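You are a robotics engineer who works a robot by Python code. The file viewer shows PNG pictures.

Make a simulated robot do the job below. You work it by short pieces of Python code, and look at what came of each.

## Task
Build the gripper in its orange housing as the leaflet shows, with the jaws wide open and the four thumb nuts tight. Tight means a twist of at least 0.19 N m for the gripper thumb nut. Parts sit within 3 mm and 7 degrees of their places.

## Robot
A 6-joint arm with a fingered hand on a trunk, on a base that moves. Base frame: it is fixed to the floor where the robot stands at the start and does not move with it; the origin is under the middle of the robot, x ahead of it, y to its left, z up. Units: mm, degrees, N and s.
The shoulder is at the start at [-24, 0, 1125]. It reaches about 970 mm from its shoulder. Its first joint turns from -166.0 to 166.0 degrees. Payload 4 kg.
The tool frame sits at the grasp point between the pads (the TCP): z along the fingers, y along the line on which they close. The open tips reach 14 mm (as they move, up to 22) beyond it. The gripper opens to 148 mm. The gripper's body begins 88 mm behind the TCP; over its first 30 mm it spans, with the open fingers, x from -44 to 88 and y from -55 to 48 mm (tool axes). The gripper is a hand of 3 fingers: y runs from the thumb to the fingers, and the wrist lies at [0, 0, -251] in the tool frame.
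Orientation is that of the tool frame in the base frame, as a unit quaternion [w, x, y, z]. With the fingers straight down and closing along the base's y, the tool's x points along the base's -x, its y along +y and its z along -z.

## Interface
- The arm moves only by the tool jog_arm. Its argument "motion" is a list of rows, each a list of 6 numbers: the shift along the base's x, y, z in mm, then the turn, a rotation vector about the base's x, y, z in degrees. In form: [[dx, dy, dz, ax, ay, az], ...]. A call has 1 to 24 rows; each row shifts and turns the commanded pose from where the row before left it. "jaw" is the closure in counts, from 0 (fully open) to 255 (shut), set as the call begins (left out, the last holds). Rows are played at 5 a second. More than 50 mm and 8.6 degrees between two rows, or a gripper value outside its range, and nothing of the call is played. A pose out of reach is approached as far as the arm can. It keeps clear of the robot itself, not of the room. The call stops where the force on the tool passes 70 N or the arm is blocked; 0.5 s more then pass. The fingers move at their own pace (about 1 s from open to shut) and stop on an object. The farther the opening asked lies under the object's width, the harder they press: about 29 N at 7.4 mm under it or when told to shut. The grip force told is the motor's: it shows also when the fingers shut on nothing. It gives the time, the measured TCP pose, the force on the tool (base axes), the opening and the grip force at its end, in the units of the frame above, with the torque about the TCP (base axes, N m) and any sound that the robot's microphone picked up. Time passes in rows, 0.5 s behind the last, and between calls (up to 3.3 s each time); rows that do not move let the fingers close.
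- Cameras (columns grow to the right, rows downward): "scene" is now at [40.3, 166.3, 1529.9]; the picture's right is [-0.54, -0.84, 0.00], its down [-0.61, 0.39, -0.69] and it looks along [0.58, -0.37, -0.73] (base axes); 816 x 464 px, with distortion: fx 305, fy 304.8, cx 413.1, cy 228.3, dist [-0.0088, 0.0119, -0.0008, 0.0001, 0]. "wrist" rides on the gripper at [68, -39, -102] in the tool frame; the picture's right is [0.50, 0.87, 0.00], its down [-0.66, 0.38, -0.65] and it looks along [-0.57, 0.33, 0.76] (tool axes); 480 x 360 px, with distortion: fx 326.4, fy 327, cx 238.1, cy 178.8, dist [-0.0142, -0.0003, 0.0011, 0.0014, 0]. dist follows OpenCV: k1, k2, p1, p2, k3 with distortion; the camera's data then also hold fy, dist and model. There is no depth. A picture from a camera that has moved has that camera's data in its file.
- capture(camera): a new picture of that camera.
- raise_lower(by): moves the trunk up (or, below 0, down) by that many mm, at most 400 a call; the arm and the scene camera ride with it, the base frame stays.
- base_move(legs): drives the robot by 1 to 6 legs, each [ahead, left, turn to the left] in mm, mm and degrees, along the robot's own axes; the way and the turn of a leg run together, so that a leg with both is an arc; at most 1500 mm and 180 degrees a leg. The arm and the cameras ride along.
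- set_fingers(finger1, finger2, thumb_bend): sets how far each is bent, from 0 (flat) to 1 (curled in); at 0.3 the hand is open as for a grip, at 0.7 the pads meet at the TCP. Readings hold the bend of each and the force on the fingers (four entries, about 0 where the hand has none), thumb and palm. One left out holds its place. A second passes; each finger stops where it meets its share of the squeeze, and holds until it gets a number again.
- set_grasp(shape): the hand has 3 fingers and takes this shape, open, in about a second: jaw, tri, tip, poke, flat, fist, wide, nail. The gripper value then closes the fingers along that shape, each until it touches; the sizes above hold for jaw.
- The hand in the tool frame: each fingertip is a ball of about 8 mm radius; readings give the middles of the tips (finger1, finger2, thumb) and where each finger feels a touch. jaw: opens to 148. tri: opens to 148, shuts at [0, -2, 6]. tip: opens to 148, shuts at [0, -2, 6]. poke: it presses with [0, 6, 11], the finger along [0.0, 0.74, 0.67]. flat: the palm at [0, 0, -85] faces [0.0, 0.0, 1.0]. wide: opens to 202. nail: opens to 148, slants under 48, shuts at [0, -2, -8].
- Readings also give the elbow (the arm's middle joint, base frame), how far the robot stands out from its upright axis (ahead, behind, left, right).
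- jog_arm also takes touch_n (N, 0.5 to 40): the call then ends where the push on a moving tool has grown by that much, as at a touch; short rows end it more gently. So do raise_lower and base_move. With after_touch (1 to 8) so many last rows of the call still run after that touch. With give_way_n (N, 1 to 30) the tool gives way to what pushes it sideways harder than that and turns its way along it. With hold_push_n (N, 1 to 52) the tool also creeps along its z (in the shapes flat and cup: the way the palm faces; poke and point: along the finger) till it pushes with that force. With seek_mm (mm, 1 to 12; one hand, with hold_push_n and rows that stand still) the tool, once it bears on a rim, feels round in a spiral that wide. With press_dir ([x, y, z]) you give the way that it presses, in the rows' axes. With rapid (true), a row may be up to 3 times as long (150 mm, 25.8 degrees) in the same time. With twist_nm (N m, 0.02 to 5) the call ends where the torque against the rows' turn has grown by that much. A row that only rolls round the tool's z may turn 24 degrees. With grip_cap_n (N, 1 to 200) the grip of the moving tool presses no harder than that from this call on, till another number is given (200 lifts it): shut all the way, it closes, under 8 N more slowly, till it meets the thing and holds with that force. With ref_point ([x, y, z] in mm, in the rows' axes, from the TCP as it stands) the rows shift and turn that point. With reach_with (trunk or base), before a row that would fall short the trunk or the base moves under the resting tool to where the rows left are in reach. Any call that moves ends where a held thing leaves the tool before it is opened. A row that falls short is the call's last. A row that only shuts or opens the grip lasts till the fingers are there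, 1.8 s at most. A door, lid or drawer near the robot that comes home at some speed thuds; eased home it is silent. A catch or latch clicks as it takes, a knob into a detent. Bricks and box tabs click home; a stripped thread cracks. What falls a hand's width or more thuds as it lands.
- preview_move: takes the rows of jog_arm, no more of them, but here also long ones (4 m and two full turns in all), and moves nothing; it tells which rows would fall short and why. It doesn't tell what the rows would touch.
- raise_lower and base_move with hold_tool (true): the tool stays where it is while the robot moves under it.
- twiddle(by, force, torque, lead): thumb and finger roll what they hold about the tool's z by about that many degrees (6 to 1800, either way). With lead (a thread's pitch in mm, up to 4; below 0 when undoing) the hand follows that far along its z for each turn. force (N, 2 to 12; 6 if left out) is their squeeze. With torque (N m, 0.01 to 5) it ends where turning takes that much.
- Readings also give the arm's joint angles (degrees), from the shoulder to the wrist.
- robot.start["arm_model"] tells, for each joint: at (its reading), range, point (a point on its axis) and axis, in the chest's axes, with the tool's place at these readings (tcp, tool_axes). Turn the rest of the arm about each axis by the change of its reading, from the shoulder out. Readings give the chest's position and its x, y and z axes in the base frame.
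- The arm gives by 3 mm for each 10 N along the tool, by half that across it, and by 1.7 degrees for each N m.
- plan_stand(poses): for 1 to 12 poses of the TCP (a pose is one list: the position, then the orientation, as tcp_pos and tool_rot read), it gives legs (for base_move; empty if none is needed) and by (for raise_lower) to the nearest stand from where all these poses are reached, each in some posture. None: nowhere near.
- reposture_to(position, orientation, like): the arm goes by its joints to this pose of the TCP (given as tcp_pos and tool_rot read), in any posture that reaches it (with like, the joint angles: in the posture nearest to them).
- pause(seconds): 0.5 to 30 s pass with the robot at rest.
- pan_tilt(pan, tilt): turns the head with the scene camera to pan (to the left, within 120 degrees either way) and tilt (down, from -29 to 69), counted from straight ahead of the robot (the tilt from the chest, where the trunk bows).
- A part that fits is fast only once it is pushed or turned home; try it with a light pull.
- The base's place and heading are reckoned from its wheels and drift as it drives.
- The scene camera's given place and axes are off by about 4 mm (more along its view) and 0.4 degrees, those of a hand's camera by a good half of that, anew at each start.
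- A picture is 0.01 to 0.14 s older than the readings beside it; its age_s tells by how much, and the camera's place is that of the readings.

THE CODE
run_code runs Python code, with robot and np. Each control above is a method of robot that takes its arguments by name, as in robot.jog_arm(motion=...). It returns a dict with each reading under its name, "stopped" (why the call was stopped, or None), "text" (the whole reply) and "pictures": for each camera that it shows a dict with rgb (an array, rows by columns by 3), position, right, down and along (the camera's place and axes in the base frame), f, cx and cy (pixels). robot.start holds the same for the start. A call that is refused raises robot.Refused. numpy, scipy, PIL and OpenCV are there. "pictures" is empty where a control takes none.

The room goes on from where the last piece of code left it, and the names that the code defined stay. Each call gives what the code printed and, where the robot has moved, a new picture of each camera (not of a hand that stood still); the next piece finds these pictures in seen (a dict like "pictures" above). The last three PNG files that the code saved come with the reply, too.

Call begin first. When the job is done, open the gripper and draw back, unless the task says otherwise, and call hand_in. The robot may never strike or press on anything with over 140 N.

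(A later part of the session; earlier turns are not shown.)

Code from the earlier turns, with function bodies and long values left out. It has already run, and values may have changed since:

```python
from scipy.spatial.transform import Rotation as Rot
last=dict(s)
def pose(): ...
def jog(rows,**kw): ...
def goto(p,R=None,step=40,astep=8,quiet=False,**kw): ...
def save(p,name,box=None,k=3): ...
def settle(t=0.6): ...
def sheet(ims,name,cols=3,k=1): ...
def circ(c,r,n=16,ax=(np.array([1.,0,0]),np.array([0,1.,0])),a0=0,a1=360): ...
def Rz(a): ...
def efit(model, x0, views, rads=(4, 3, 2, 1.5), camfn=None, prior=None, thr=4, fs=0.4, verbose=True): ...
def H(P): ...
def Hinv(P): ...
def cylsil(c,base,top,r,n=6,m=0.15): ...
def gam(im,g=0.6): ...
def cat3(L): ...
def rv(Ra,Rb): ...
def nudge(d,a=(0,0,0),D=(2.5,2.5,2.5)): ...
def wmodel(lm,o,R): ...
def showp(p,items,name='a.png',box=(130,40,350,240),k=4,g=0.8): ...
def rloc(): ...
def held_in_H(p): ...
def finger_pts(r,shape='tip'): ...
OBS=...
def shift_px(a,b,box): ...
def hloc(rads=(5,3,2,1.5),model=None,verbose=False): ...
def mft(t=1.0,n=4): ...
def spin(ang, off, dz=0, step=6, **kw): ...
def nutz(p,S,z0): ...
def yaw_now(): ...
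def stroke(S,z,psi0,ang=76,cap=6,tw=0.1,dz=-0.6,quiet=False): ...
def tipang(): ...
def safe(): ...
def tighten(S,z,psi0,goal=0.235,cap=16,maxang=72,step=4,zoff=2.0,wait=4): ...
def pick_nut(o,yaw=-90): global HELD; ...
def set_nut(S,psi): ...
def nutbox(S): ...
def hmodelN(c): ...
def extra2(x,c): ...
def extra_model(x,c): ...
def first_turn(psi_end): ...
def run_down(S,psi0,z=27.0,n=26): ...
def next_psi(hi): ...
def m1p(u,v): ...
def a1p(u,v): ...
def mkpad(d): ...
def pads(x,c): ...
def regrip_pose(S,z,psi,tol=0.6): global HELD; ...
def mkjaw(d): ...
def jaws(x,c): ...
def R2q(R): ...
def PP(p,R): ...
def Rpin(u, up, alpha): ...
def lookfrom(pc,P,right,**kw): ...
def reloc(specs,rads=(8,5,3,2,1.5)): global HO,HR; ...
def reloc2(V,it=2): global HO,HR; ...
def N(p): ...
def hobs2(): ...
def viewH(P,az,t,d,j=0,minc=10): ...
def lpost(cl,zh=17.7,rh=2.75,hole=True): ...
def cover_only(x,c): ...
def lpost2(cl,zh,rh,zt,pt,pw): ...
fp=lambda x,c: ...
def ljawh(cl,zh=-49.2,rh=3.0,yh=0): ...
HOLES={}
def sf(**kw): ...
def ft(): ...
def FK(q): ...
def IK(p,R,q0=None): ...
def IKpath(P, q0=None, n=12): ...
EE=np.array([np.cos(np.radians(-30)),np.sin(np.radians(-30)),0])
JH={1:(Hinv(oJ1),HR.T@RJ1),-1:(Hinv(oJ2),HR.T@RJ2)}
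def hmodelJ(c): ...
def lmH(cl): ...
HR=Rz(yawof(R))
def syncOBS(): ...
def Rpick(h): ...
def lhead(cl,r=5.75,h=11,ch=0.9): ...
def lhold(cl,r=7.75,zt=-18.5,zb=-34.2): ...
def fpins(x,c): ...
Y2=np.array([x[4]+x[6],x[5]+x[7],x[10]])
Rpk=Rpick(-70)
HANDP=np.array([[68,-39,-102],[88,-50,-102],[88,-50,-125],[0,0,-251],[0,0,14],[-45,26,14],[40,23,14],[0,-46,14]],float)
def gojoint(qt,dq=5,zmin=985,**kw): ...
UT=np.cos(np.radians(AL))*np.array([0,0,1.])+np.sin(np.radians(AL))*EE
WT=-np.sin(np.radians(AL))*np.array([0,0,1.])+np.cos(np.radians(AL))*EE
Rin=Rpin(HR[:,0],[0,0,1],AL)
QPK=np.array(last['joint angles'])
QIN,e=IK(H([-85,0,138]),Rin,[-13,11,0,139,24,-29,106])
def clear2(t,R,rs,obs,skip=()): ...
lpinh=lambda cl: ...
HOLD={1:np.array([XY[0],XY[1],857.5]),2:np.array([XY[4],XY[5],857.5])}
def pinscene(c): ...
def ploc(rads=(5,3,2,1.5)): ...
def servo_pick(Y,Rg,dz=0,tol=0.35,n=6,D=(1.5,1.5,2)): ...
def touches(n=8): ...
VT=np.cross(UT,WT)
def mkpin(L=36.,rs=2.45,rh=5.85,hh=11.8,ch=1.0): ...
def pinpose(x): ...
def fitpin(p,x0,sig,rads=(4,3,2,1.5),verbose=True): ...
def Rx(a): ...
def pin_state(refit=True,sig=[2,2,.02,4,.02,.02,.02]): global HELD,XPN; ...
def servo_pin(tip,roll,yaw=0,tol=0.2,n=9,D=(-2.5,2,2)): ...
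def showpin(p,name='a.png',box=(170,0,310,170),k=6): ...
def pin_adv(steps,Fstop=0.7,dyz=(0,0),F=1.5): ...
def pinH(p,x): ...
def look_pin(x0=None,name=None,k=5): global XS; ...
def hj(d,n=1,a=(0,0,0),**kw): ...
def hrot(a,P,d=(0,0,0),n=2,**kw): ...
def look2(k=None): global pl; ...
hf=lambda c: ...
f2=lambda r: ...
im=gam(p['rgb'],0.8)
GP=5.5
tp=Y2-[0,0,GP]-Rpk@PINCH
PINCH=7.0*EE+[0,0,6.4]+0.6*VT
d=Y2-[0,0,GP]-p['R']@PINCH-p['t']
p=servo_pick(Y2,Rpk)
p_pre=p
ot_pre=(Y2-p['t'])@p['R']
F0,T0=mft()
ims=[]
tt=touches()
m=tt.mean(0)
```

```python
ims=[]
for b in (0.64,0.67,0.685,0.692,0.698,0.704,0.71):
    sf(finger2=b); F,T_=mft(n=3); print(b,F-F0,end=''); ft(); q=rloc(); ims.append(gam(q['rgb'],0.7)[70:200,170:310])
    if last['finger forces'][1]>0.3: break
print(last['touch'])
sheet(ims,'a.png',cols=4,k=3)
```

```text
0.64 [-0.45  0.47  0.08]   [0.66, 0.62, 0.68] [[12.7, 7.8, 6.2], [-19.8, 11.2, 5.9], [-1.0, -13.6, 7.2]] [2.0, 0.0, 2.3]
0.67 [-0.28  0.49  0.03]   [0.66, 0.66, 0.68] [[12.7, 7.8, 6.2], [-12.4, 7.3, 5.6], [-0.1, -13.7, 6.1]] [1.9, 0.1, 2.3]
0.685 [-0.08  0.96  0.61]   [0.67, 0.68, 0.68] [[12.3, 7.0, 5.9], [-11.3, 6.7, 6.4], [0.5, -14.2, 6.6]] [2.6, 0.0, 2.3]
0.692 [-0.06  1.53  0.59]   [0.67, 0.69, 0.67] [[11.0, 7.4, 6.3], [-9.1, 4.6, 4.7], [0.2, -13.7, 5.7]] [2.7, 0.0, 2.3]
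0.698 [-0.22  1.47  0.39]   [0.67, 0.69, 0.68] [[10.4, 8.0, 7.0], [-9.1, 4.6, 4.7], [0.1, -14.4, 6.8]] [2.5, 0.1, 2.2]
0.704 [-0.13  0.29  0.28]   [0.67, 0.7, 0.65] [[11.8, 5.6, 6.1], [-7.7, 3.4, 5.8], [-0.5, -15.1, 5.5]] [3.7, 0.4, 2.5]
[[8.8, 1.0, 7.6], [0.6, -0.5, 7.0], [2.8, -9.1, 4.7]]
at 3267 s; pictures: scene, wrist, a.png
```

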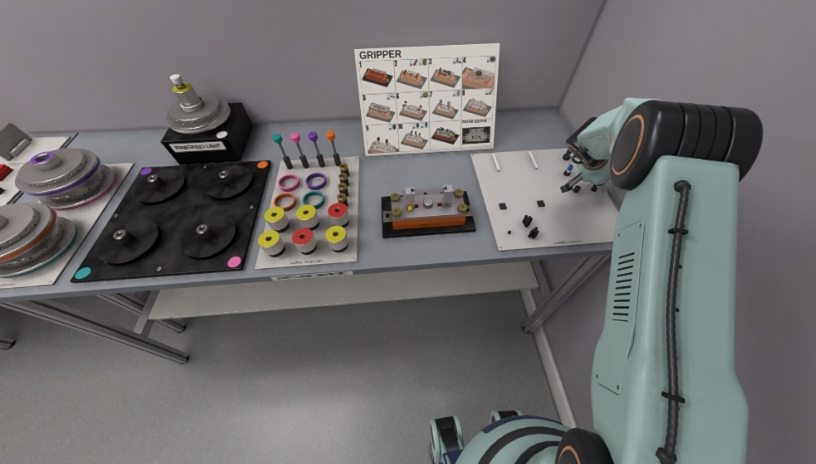

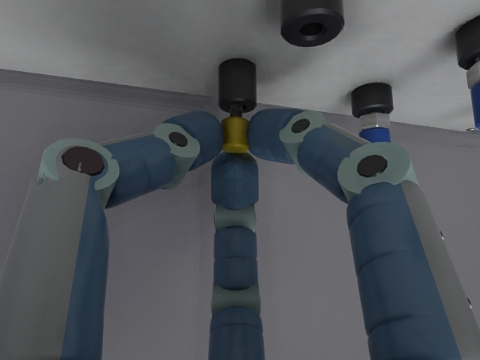

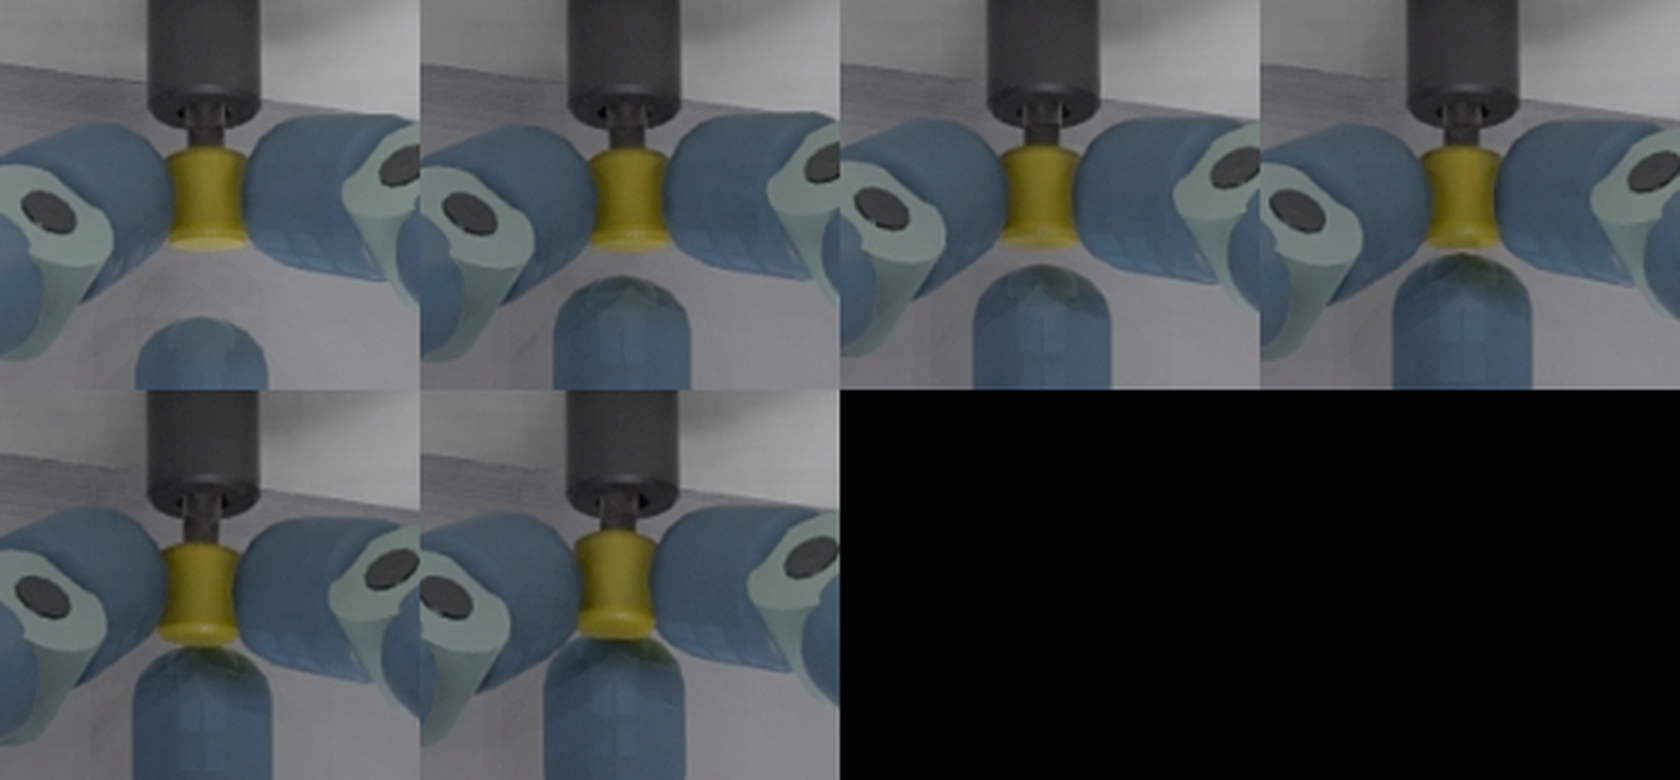

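```python
ims=[]; q0=rloc()
for i in range(6):
    F,T_=mft(n=2); print(F-F0,end=''); ft(); q=rloc(); ims.append(gam(q['rgb'],0.7)[70:200,170:310]); print('     ',shift_px(q0,q,(222,112,250,156)),shift_px(q0,q,(280,110,320,150)))
sheet(ims,'a.png',cols=3,k=3)
```

```text
[1.26 0.27 0.59]   [0.67, 0.7, 0.65] [[11.8, 5.6, 6.1], [-7.7, 3.4, 5.8], [-0.5, -15.1, 5.5]] [4.1, 0.5, 2.2]
      (array([0.03, 0.2 ]), 0.99) (array([-0.04,  0.02]), 1.0)
[2.   0.27 1.07]   [0.67, 0.7, 0.65] [[11.8, 5.6, 6.1], [-7.7, 3.4, 5.8], [-0.5, -15.1, 5.5]] [4.1, 0.5, 2.1]
      (array([0.05, 0.2 ]), 0.99) (array([-0.03,  0.03]), 1.0)
[1.7  0.25 0.96]   [0.67, 0.7, 0.65] [[11.8, 5.6, 6.1], [-7.7, 3.4, 5.8], [-0.5, -15.1, 5.5]] [4.0, 0.5, 2.3]
      (array([0.05, 0.2 ]), 0.99) (array([-0.03,  0.02]), 1.0)
[1.62 0.22 0.92]   [0.67, 0.7, 0.65] [[11.8, 5.6, 6.1], [-7.7, 3.4, 5.8], [-0.5, -15.1, 5.5]] [4.1, 0.5, 2.2]
      (array([0.05, 0.19]), 0.99) (array([-0.04,  0.02]), 1.0)
[1.56 0.24 0.79]   [0.67, 0.7, 0.65] [[11.8, 5.6, 6.1], [-7.7, 3.4, 5.8], [-0.5, -15.1, 5.5]] [4.1, 0.5, 2.4]
      (array([0.05, 0.19]), 0.99) (array([-0.04,  0.01]), 1.0)
[1.89 0.25 0.84]   [0.67, 0.7, 0.65] [[11.8, 5.6, 6.1], [-7.7, 3.4, 5.8], [-0.5, -15.1, 5.5]] [4.1, 0.5, 2.2]
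      (array([0.05, 0.19]), 0.99) (array([-0.04,  0.02]), 1.0)
at 3273 s; pictures: scene, wrist, a.png
```

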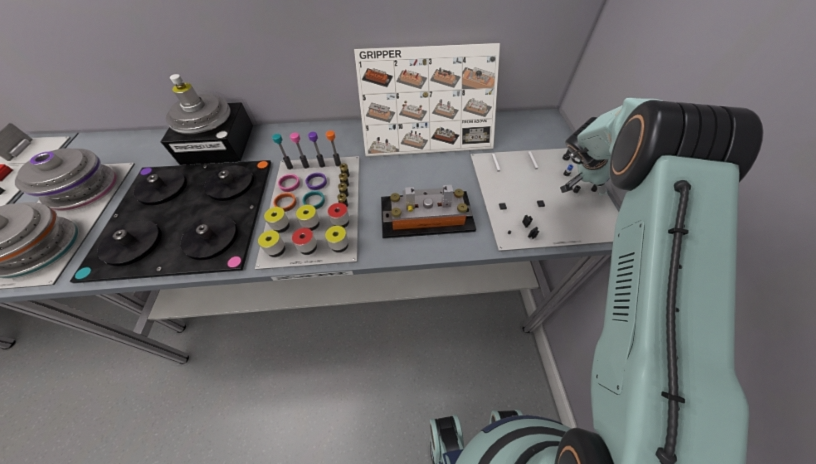

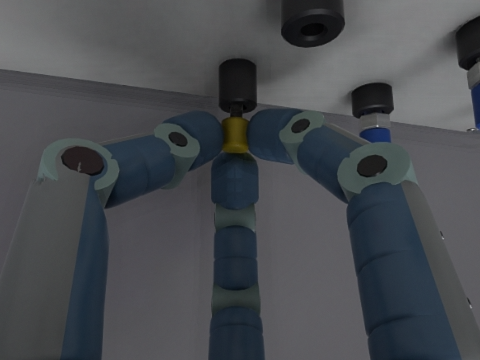

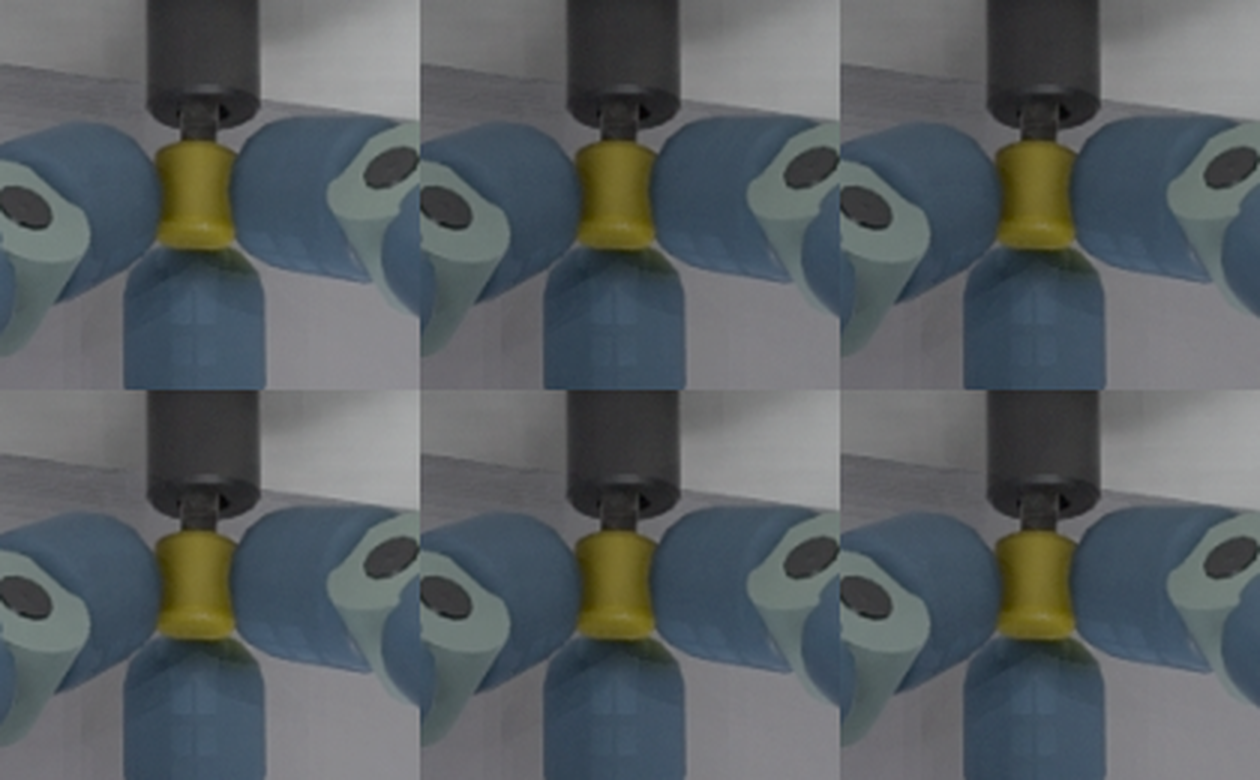

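```python
ims=[]; PINS={}
jog([[0.25,0.05,0.9,0,0,0]]*4,touch_n=3)
for i in range(6):
    F,T_=mft(n=2); print(F-F0,end=''); ft(); q=ploc(); ims.append(gam(q['rgb'],0.7)[20:175,190:290]); hc=(HOLD[2]+[0,0,15.5]-q['t'])@q['R']; print('    mouth u %.1f w %.2f v %.2f'%((hc-ot_pre)@UT,(hc-ot_pre)@WT,(hc-ot_pre)@VT))
    if i<5: r=jog([[0,0,1.4,0,0,0]]*2,touch_n=3)
sheet(ims,'a.png',cols=6,k=3.2)
```

```text
[ 0.54  0.27 -0.18]   [0.67, 0.7, 0.65] [[11.8, 5.6, 6.1], [-7.7, 3.4, 5.8], [-0.5, -15.1, 5.5]] [3.4, 0.2, 2.9]
    mouth u 23.5 w -0.08 v -0.85
[ 0.09  0.39 -0.18]   [0.67, 0.7, 0.65] [[11.8, 5.6, 6.1], [-7.7, 3.4, 5.8], [-0.5, -15.1, 5.5]] [3.4, 0.2, 3.0]
    mouth u 25.5 w 0.61 v -0.96
[ 0.11 -0.02  0.14]   [0.67, 0.7, 0.65] [[12.1, 5.0, 6.2], [-7.7, 3.4, 5.8], [-0.5, -15.1, 5.5]] [3.4, 0.2, 3.2]
    mouth u 28.0 w 0.37 v -1.07
[0.18 0.1  0.01]   [0.67, 0.7, 0.65] [[12.1, 5.0, 6.2], [-7.7, 3.4, 5.8], [-0.5, -15.1, 5.5]] [3.3, 0.2, 3.0]
    mouth u 31.8 w -0.28 v -0.80
[0.29 0.02 0.05]   [0.67, 0.7, 0.65] [[12.1, 5.0, 6.2], [-7.7, 3.4, 5.8], [-0.5, -15.1, 5.5]] [3.3, 0.2, 3.1]
    mouth u 33.9 w -0.44 v -1.16
[-0.15  0.04 -0.12]   [0.67, 0.7, 0.65] [[12.1, 5.0, 6.2], [-7.7, 3.4, 5.8], [-0.5, -15.1, 5.5]] [3.4, 0.2, 3.3]
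    mouth u 37.2 w -0.30 v -1.19
at 3284 s; pictures: scene, wrist, a.png
```

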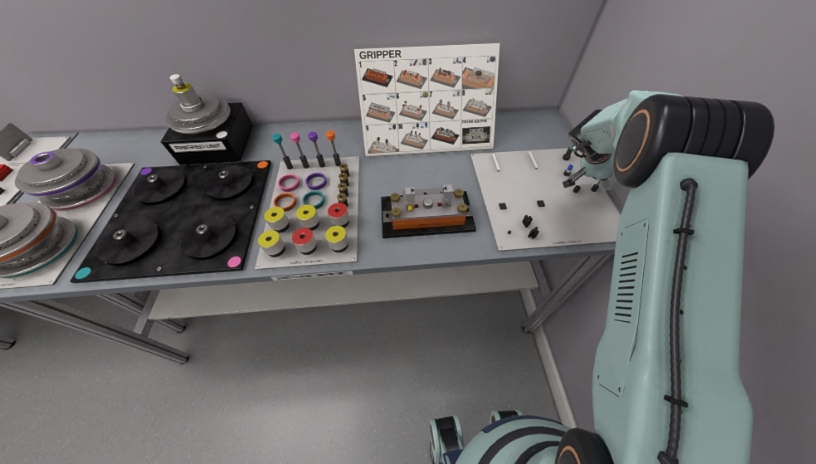

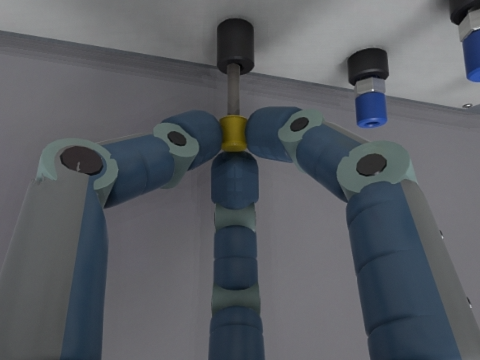

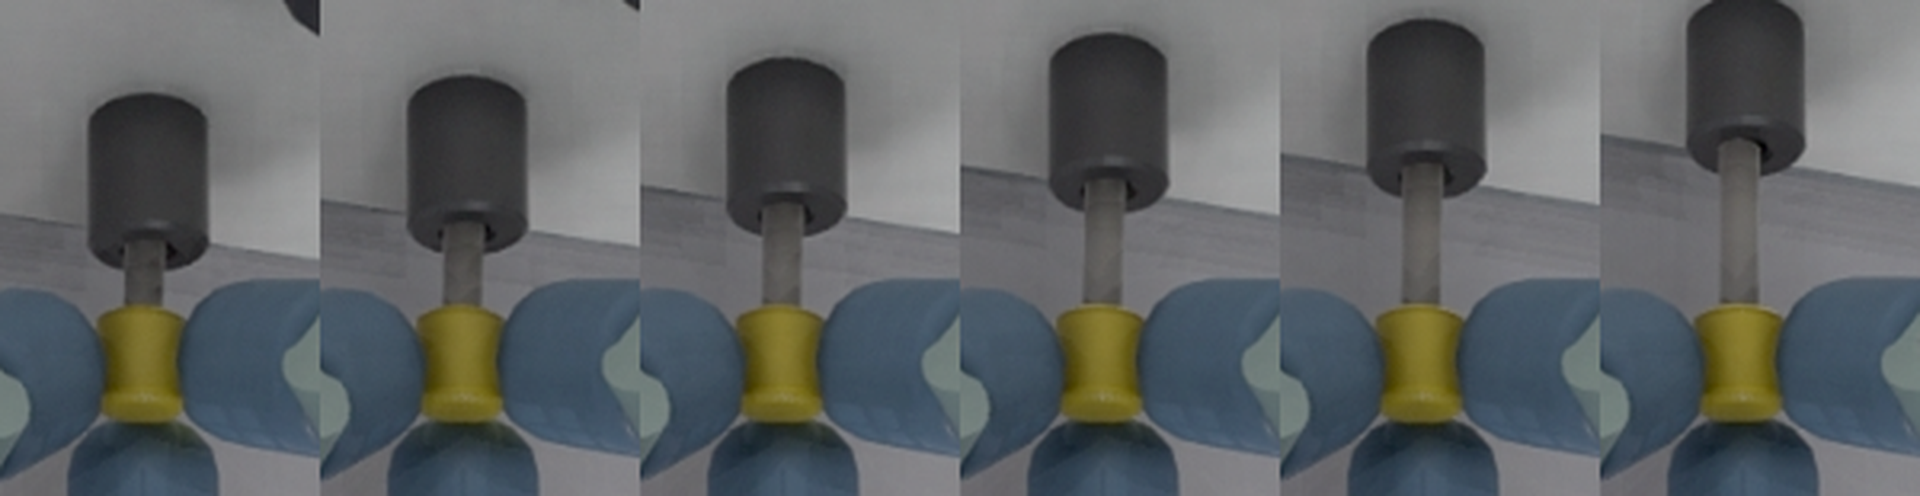

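```python
# calibrate the head's edges on the picture from before the grip
def headfit(p,x0,sig,dims,free=False,tip=True,verbose=True):
    x0=np.array(x0,float); m0=p['mask']; p['mask']=np.zeros_like(m0)
    def mk(x):
        def lm(cl):
            a=np.degrees(np.arctan2(cl[1],cl[0])); L=x[5]
            Ls=[circ([0,0,-x[7]],5.55,11,a0=a-35,a1=a+35),circ([0,0,0],4.95,11,a0=a+140,a1=a+220)]
            Ls+=cylsil(cl,[0,0,-L+1.5],[0,0,-14],x[6],14,0.03)+[circ([0,0,-L],1.65,7,a0=a-30,a1=a+30)] if tip else cylsil(cl,[0,0,-11],[0,0,-1],5.83,8,0.05)
            return cat3(Ls)
        return lm
    f=lambda x,c: wmodel(mk(x),p['t']+p['R']@pinpose(x)[0],p['R']@pinpose(x)[1])(c)
    x=efit(f,x0,[p],rads=(3,2,1.5),prior=lambda x:0.3*(x-x0)/np.array(sig),verbose=verbose); p['mask']=m0; return x,(lambda c:f(x,c))
dpre=-(p_pre['R'].T@[0,0,1.]); y0,p0_=np.degrees(np.arctan(dpre@VT/(dpre@UT))),np.degrees(np.arctan(dpre@WT/(dpre@UT))); print(y0,p0_)
xc,f=headfit(p_pre,[0,0,0,y0,p0_,36,2.45,11.8],[1,1,.01,2,.01,.01,.01,1],None,tip=False); print('calib',xc); HHC=xc[7]
jog([[0,0,3,0,0,0]]*4); settle(); p=rloc(); ft()
def touches3(n=8):
    L=[[],[],[]]
    for i in range(n):
        settle(0.5)
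        for k,t in enumerate(last['touch']):
            if t is not None: L[k].append(t)
    return [np.round([(np.mean(l,0)-ot_pre)@a for a in(VT,UT,WT)],2) if l else None for l in L]
print('touch v,u,w',touches3())
x,f=headfit(p,[-1,0,0,0,0,36,2.45,HHC],[2,2,3,4,6,.01,.2,.01],None); print(x); XP2=x
im1=showp(dict(p,mask=np.zeros_like(p['mask'])),[f],None,box=(190,40,290,170),k=7)
jog([[0,3,10,0,0,0]]*6); goto(FK(QPK)[0],Rpk,step=20,quiet=True); gojoint(QIN,dq=3); ft()
goto(H([-66,-47.1,30])-Rin@PINCH,Rin,step=12,touch_n=4); settle(); ft(); print('touch v,u,w',touches3())
HELD=(mkpin(),*pinpose(XP2)); p=hloc(); x,f=headfit(p,XP2,[2,2,3,4,6,.01,.2,.01],None); print(x)
sheet([im1,showp(dict(p,mask=np.zeros_like(p['mask'])),[f],None,box=(190,40,290,170),k=7)],'a.png',cols=2)
```

```text
-0.3482653112334195 -0.02373306105516697
  med|res| [0.16] n [38]
calib [ 0.03 -0.   -0.   -0.54 -0.02 36.    2.45 11.42]
   [0.67, 0.7, 0.65] [[12.1, 5.0, 6.2], [-7.7, 3.4, 5.8], [-0.5, -15.1, 5.5]] [3.3, 0.3, 3.3]
touch v,u,w [array([3.71, 6.58, 0.07]), None, array([-7.97,  4.67,  1.31])]
  med|res| [0.05] n [57]
[-1.97  0.42  2.22 -0.5  -4.78 36.    2.45 11.42]
 path low z 993.0 min y -241.0 max x 542.0 rows 75
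 q [-22.4, 5.6, 0.0, 137.2, 47.9, -26.0, 87.9]
   [0.67, 0.7, 0.65] [[12.1, 5.0, 6.2], [-7.7, 3.4, 5.8], [-0.5, -15.1, 5.5]] [3.3, 0.3, 3.3]
t 3315.7 p [428.1  51.4 930.2] z [0.769, -0.005, -0.639] y [-0.326, -0.863, -0.386] F [0.4, -1.1, -0.4] T [-0.03, 0.03, -0.01] op 8.8 gf 3.1 stop None
   [0.67, 0.7, 0.65] [[12.1, 5.0, 6.2], [-7.7, 3.4, 5.8], [-0.5, -15.1, 5.5]] [3.4, 0.2, 3.3]
touch v,u,w [array([3.7 , 6.48, 0.06]), None, array([-8.09,  5.81,  0.75])]
  med|res| [0.11] n [57]
[-1.83  0.37  2.41 -1.42 -3.2  36.    2.44 11.42]
at 3320 s; pictures: scene, wrist, a.png
```

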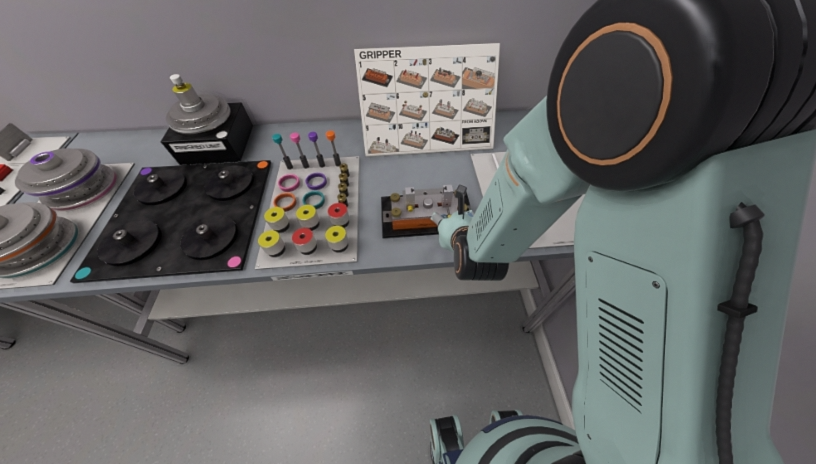

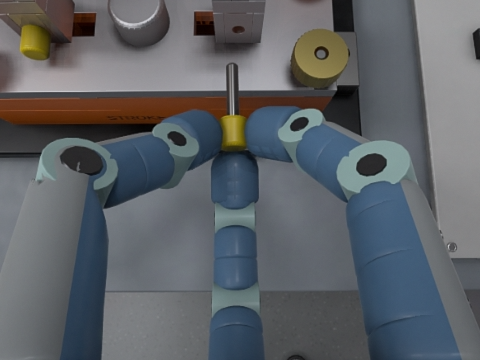

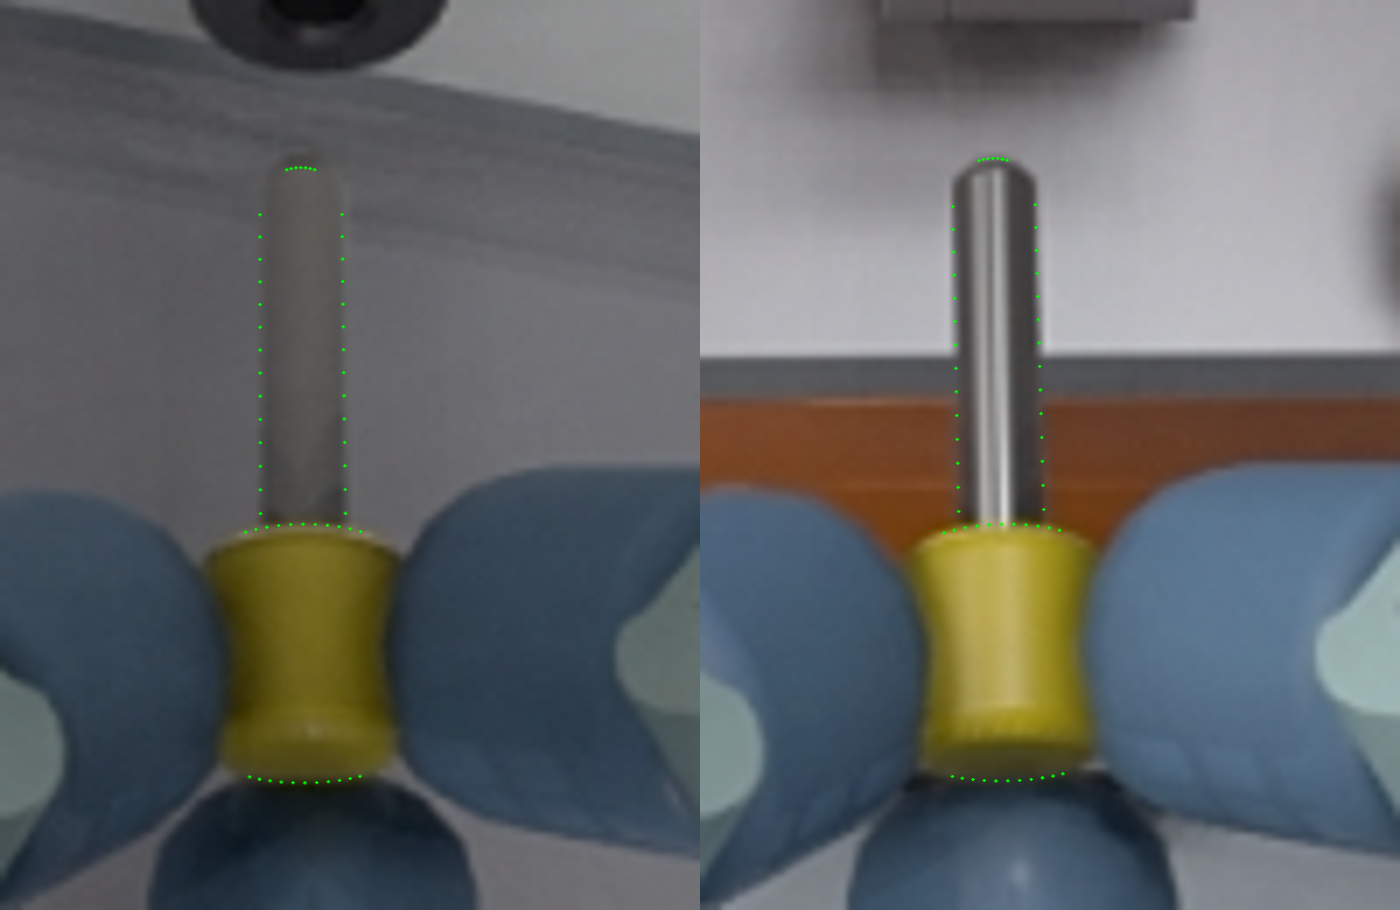

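```python
XPN=np.array([x[0],x[1]+0.4,x[2]-1.3,x[3],x[4],36.35,2.47,HHC+0.1])
def pin_state(refit=True):
    global XPN,HELD
    HELD=(mkpin(),*pinpose(XPN)); p=hloc(rads=(4,2,1.5))
    if refit: XPN,f=headfit(p,XPN,[2,2,.01,4,.01,.01,.01,.01],None,verbose=False); HELD=(mkpin(36.35),*pinpose(XPN))
    o,R=held_in_H(p); return p,o-R[:,2]*XPN[5],-R[:,2],R
def Ry(a): return Rot.from_euler('y',a,degrees=True).as_matrix()
RB=np.array([[0,0,1.],[0,1,0],[-1,0,0]]).T
def servo_pin(tip,RH,tol=0.2,n=9,D=(-2.5,2,2)):
    k=0; log=[]
    for i in range(n):
        p,t,d,R=pin_state(); e=np.array(tip)-t; a=rv(RH,R); log.append(e.round(2).tolist())
        if (np.linalg.norm(e[1:])<tol*(1+.12*i) and abs(e[0])<0.6 and abs(a).max()<0.8) or i==n-1: break
        a=np.where(abs(a)>0.5,a,0); tt=HELD[1]-HELD[2][:,2]*XPN[5]
        Rn=Rot.from_rotvec(np.radians(HR@a)).as_matrix()@p['R']; dd=H(tip)-Rn@tt-p['t']
        k=1 if (np.linalg.norm(dd)>1.3 or abs(a).max()>1) else k+1
        nudge(dd/min(k,3),HR@a,D)
    print(' tip',t,'dir',d.round(3).tolist(),'a',a,log); return p
JH[1]=(np.array([1.3,46.7,68.05]),Rz(180))
RHp=Ry(-1.0)@Rx(-4)@RB; ot_,Rt_=pinpose(XPN); Rg=HR@RHp@Rt_.T; print(rv(Rg,Rin)); tt=ot_-Rt_[:,2]*XPN[5]
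for dx in(-3,3,5,6,7): print(dx,clear2(H(HOLES[-1]+[dx,0,0])-Rg@tt,Rg,(13,8.4,15),hobs2()))
goto(H(HOLES[-1]+[-10,0,1.5])-Rg@tt,Rg,step=5,astep=3,touch_n=3); settle()
p=servo_pin(HOLES[-1]+[-3.5,0,0.3],RHp,tol=0.3,n=4)
# where is the hole now, in this very picture?
def holefit(p,s):
    q=dict(p); q['mask']=p['mask2']; f=lambda x,c: (lambda m:(H(m[0]),m[1]@HR.T))(circ([HOLES[s][0],x[0],x[1]],x[2],24,ax=(np.array([0,1.,0]),np.array([0,0,1.]))))
    return efit(f,[HOLES[s][1],HOLES[s][2],2.75],[q],rads=(2,1.5))
print(holefit(p,-1),HOLES[-1]); showpin(p);
```

```text
[-3.97 -4.23 -1.34]
-3 (5.2, 'body', 48)
3 (2.0, 'body', 48)
5 (1.6, 'body', 48)
6 (1.5, 'body', 48)
7 (0.8, 'body', 24)
t 3321.6 p [442.3  47.8 922. ] z [0.812, -0.056, -0.581] y [-0.311, -0.884, -0.349] F [-0.6, 0.9, 0.8] T [0.01, -0.01, -0.03] op 8.8 gf 3.1 stop None
 tip [-14.34 -47.14  19.64] dir [1.0, -0.001, 0.023] a [-0.37  0.34  0.04] [[6.3, -0.18, -3.11], [-0.73, 1.08, 0.1], [-0.11, 0.27, -0.55], [0.08, 0.02, -0.29]]
  med|res| [0.05] n [12]
[-47.18  19.19   2.84] [-10.76 -47.12  19.05]
at 3327 s; pictures: scene, wrist, a.png
```

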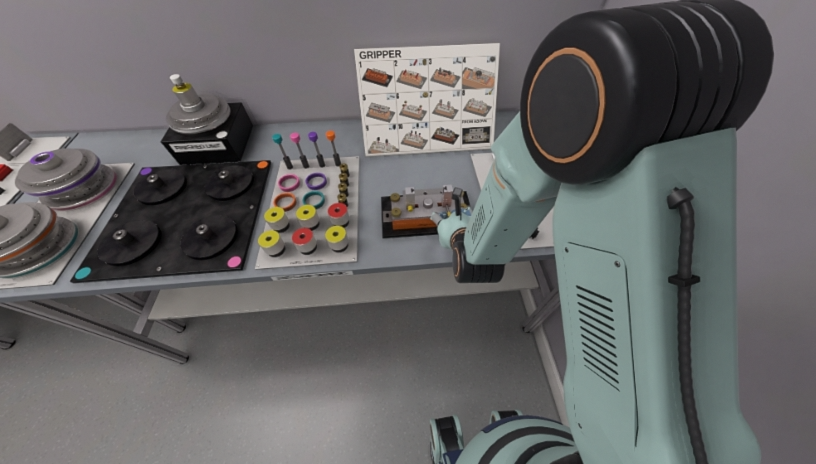

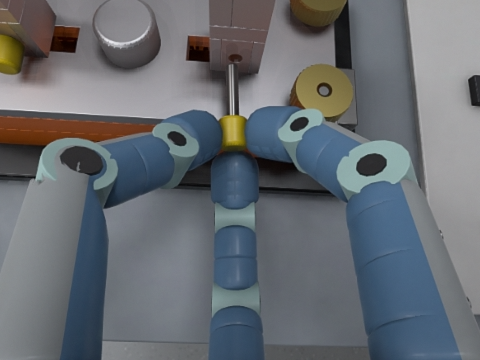

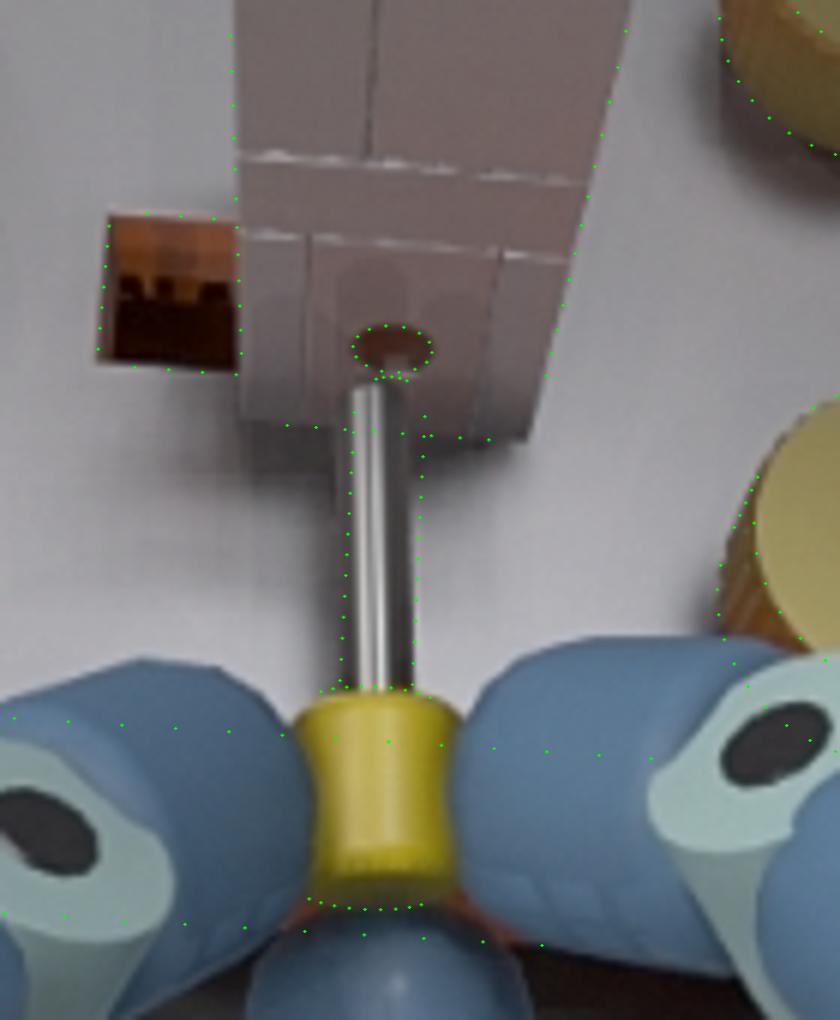

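```python
print(XPN); XPN=np.array([x[0],x[1]+0.4,x[2]-1.3,x[3],x[4],36.35,2.47,HHC+0.1])
_ps=pin_state
def pin_state(refit=False): return _ps(refit)
p=servo_pin(HOLES[-1]+[-3.0,0,0.35],RHp,tol=0.2,n=9)
showpin(p,box=(190,30,280,170),k=8);
```

```text
[-2.98  0.67  1.11  2.56 -3.2  36.35  2.46 11.53]
 tip [-13.62 -46.94  19.54] dir [1.0, 0.002, 0.019] a [-0.17  0.07 -0.14] [[0.51, -1.35, -0.16], [0.1, -0.2, 0.62], [0.84, 0.16, 0.06], [-0.27, -0.07, 0.35], [0.5, 0.29, -0.26], [-0.15, -0.18, -0.14]]
at 3335 s; pictures: scene, wrist, a.png
```

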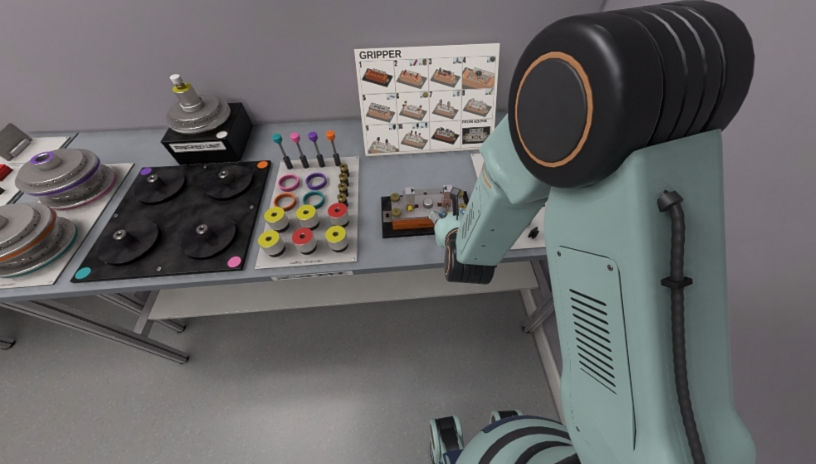

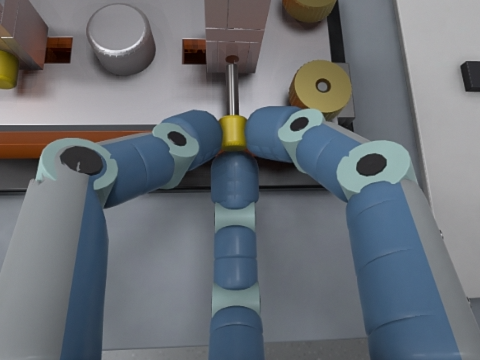

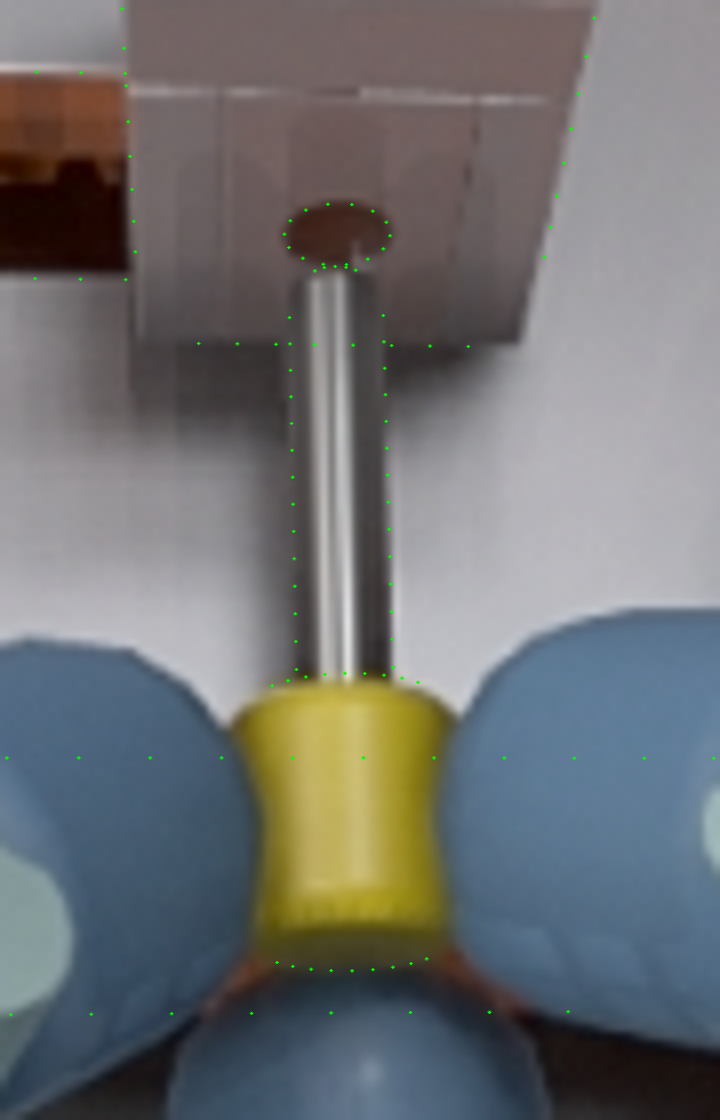

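```python
F0=mft(n=6)[0]; pt_=p
p=pin_adv([2],Fstop=0.7)
_,t,d,R=pin_state(); err=t[1:]-HOLES[-1][1:]; print(err)
if abs(err[0])<0.4 and -0.2<err[1]<0.9:
    p=pin_adv([4,1,1],Fstop=0.9,dyz=(-0.15*err[0],-0.08*err[1]),F=2.0)
```

```text
tip [-12.16 -47.05  19.11] F [-0.02  0.03  0.06] [3.3, 3.2] (array([ 0.01, -0.01]), 1.0)
[0.07 0.02]
  >> stopped in row 4: the held thing left the tool; the commanded pose is now the measured one
 tip [ -7.96 -47.3   19.28] F [ 0.14 -0.06  0.1 ] [1.5, 1.6] (array([8.41, 3.59]), 0.92)
at 3343 s; pictures: scene, wrist, a.png
```

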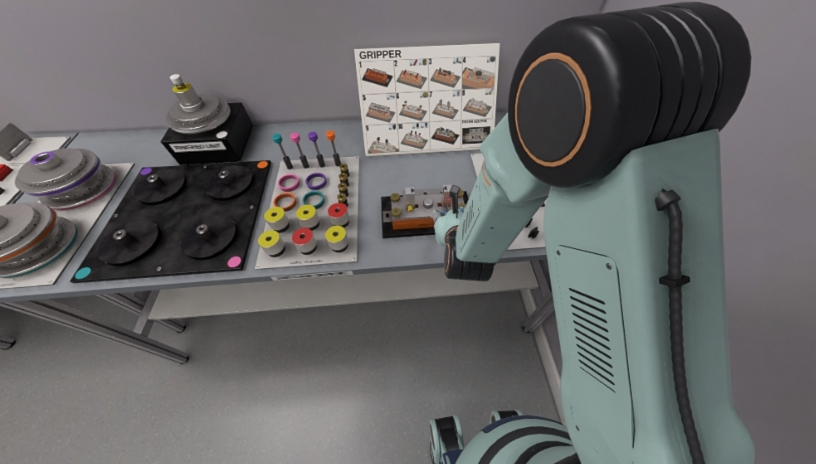

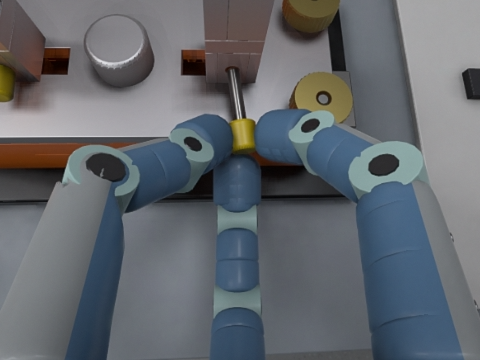

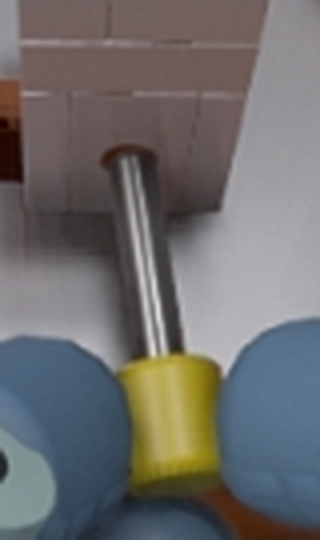

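```python
print(last['text']); ims=[]
for i in range(3):
    Fm=mft(n=2)[0]-F0; print(Fm,end=''); ft(); ims.append(look2())
p=pl; print('touch H',[None if t is None else Hinv(np.array(t)@p['R'].T+p['t']) for t in last['touch']]); print(Hinv(np.array(last['fingertips'])@p['R'].T+p['t']))
sheet(ims,'a.png',cols=3,k=6); save(gam(p['rgb'],0.8),'b.png',box=(212,50,254,92),k=18)
```

```text
time: 3343.1
tcp_pos: [454.2, 48.2, 918.8]
tool_rot: [-0.082, 0.859, -0.229, 0.45]
contact_force: [0.1, 1.0, 0.5]
mean force: [0.11, 0.07, -0.27]
ft_torque: [0.02, -0.02, 0.0]
opening: 8.4
grip_force: 1.5
shape: fingers
bend: [0.66, 0.7, 0.69]
finger forces: [1.5, 0.5, 0.0, 0.0, 1.6, 0.0]
fingertips: [[12.2, 8.9, 6.0], [-7.2, 4.9, 5.9], [-0.4, -10.0, 5.3]]
touch: [[8.8, 4.9, 5.8], [0.0, 1.8, 6.8], [3.0, -6.1, 7.5]]
joint angles: [-14.5, 29.8, 0.0, 135.8, 22.0, -48.6, 109.9]
elbow: [173.2, 37.8, 1402.8]
trunk travel left (down, up): [-276.0, 41.0]
robot x, y, heading: [-49.4, -22.5, -0.2]
stands out: [527.0, 277.0, 340.0, 260.0]
chest position: [-105.5, -19.1, 1130.3]
chest axes: [[0.9913, -0.003, -0.1315], [0.003, 1.0, 0.0], [0.1315, -0.0004, 0.9913]]
head pan, tilt: [-5.0, 54.9]
[0.1  0.16 0.3 ]   [0.66, 0.7, 0.69] [[12.2, 8.9, 6.0], [-7.2, 4.9, 5.9], [-0.4, -10.0, 5.3]] [1.4, 0.3, 1.7]
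  tcp [-48.91 -48.38  16.3 ] top balls [-41.24 -50.97  17.5 ] sep 22.7 f2 [-49.27 -49.71   5.87]
[ 0.12  0.39 -0.04]   [0.66, 0.7, 0.69] [[12.2, 8.9, 6.0], [-7.2, 4.9, 5.9], [-0.4, -10.0, 5.3]] [1.4, 0.4, 1.6]
  tcp [-48.96 -48.36  16.54] top balls [-41.29 -50.96  17.72] sep 22.7 f2 [-49.36 -49.7    6.12]
[-0.13  0.49  0.28]   [0.66, 0.7, 0.69] [[12.2, 8.9, 6.0], [-7.2, 4.9, 5.9], [-0.4, -10.0, 5.3]] [1.4, 0.4, 1.6]
  tcp [-48.79 -48.45  15.82] top balls [-41.13 -51.03  17.09] sep 22.7 f2 [-49.06 -49.79   5.39]
touch H [array([-40.75, -57.72,  17.51]), array([-43.43, -51.26,  11.55]), array([-39.56, -44.87,  15.99])]
[[-40.69 -62.33  18.23]
 [-49.06 -49.79   5.39]
 [-41.57 -39.74  15.94]]
at 3346 s; pictures: scene, wrist, a.png, b.png
```

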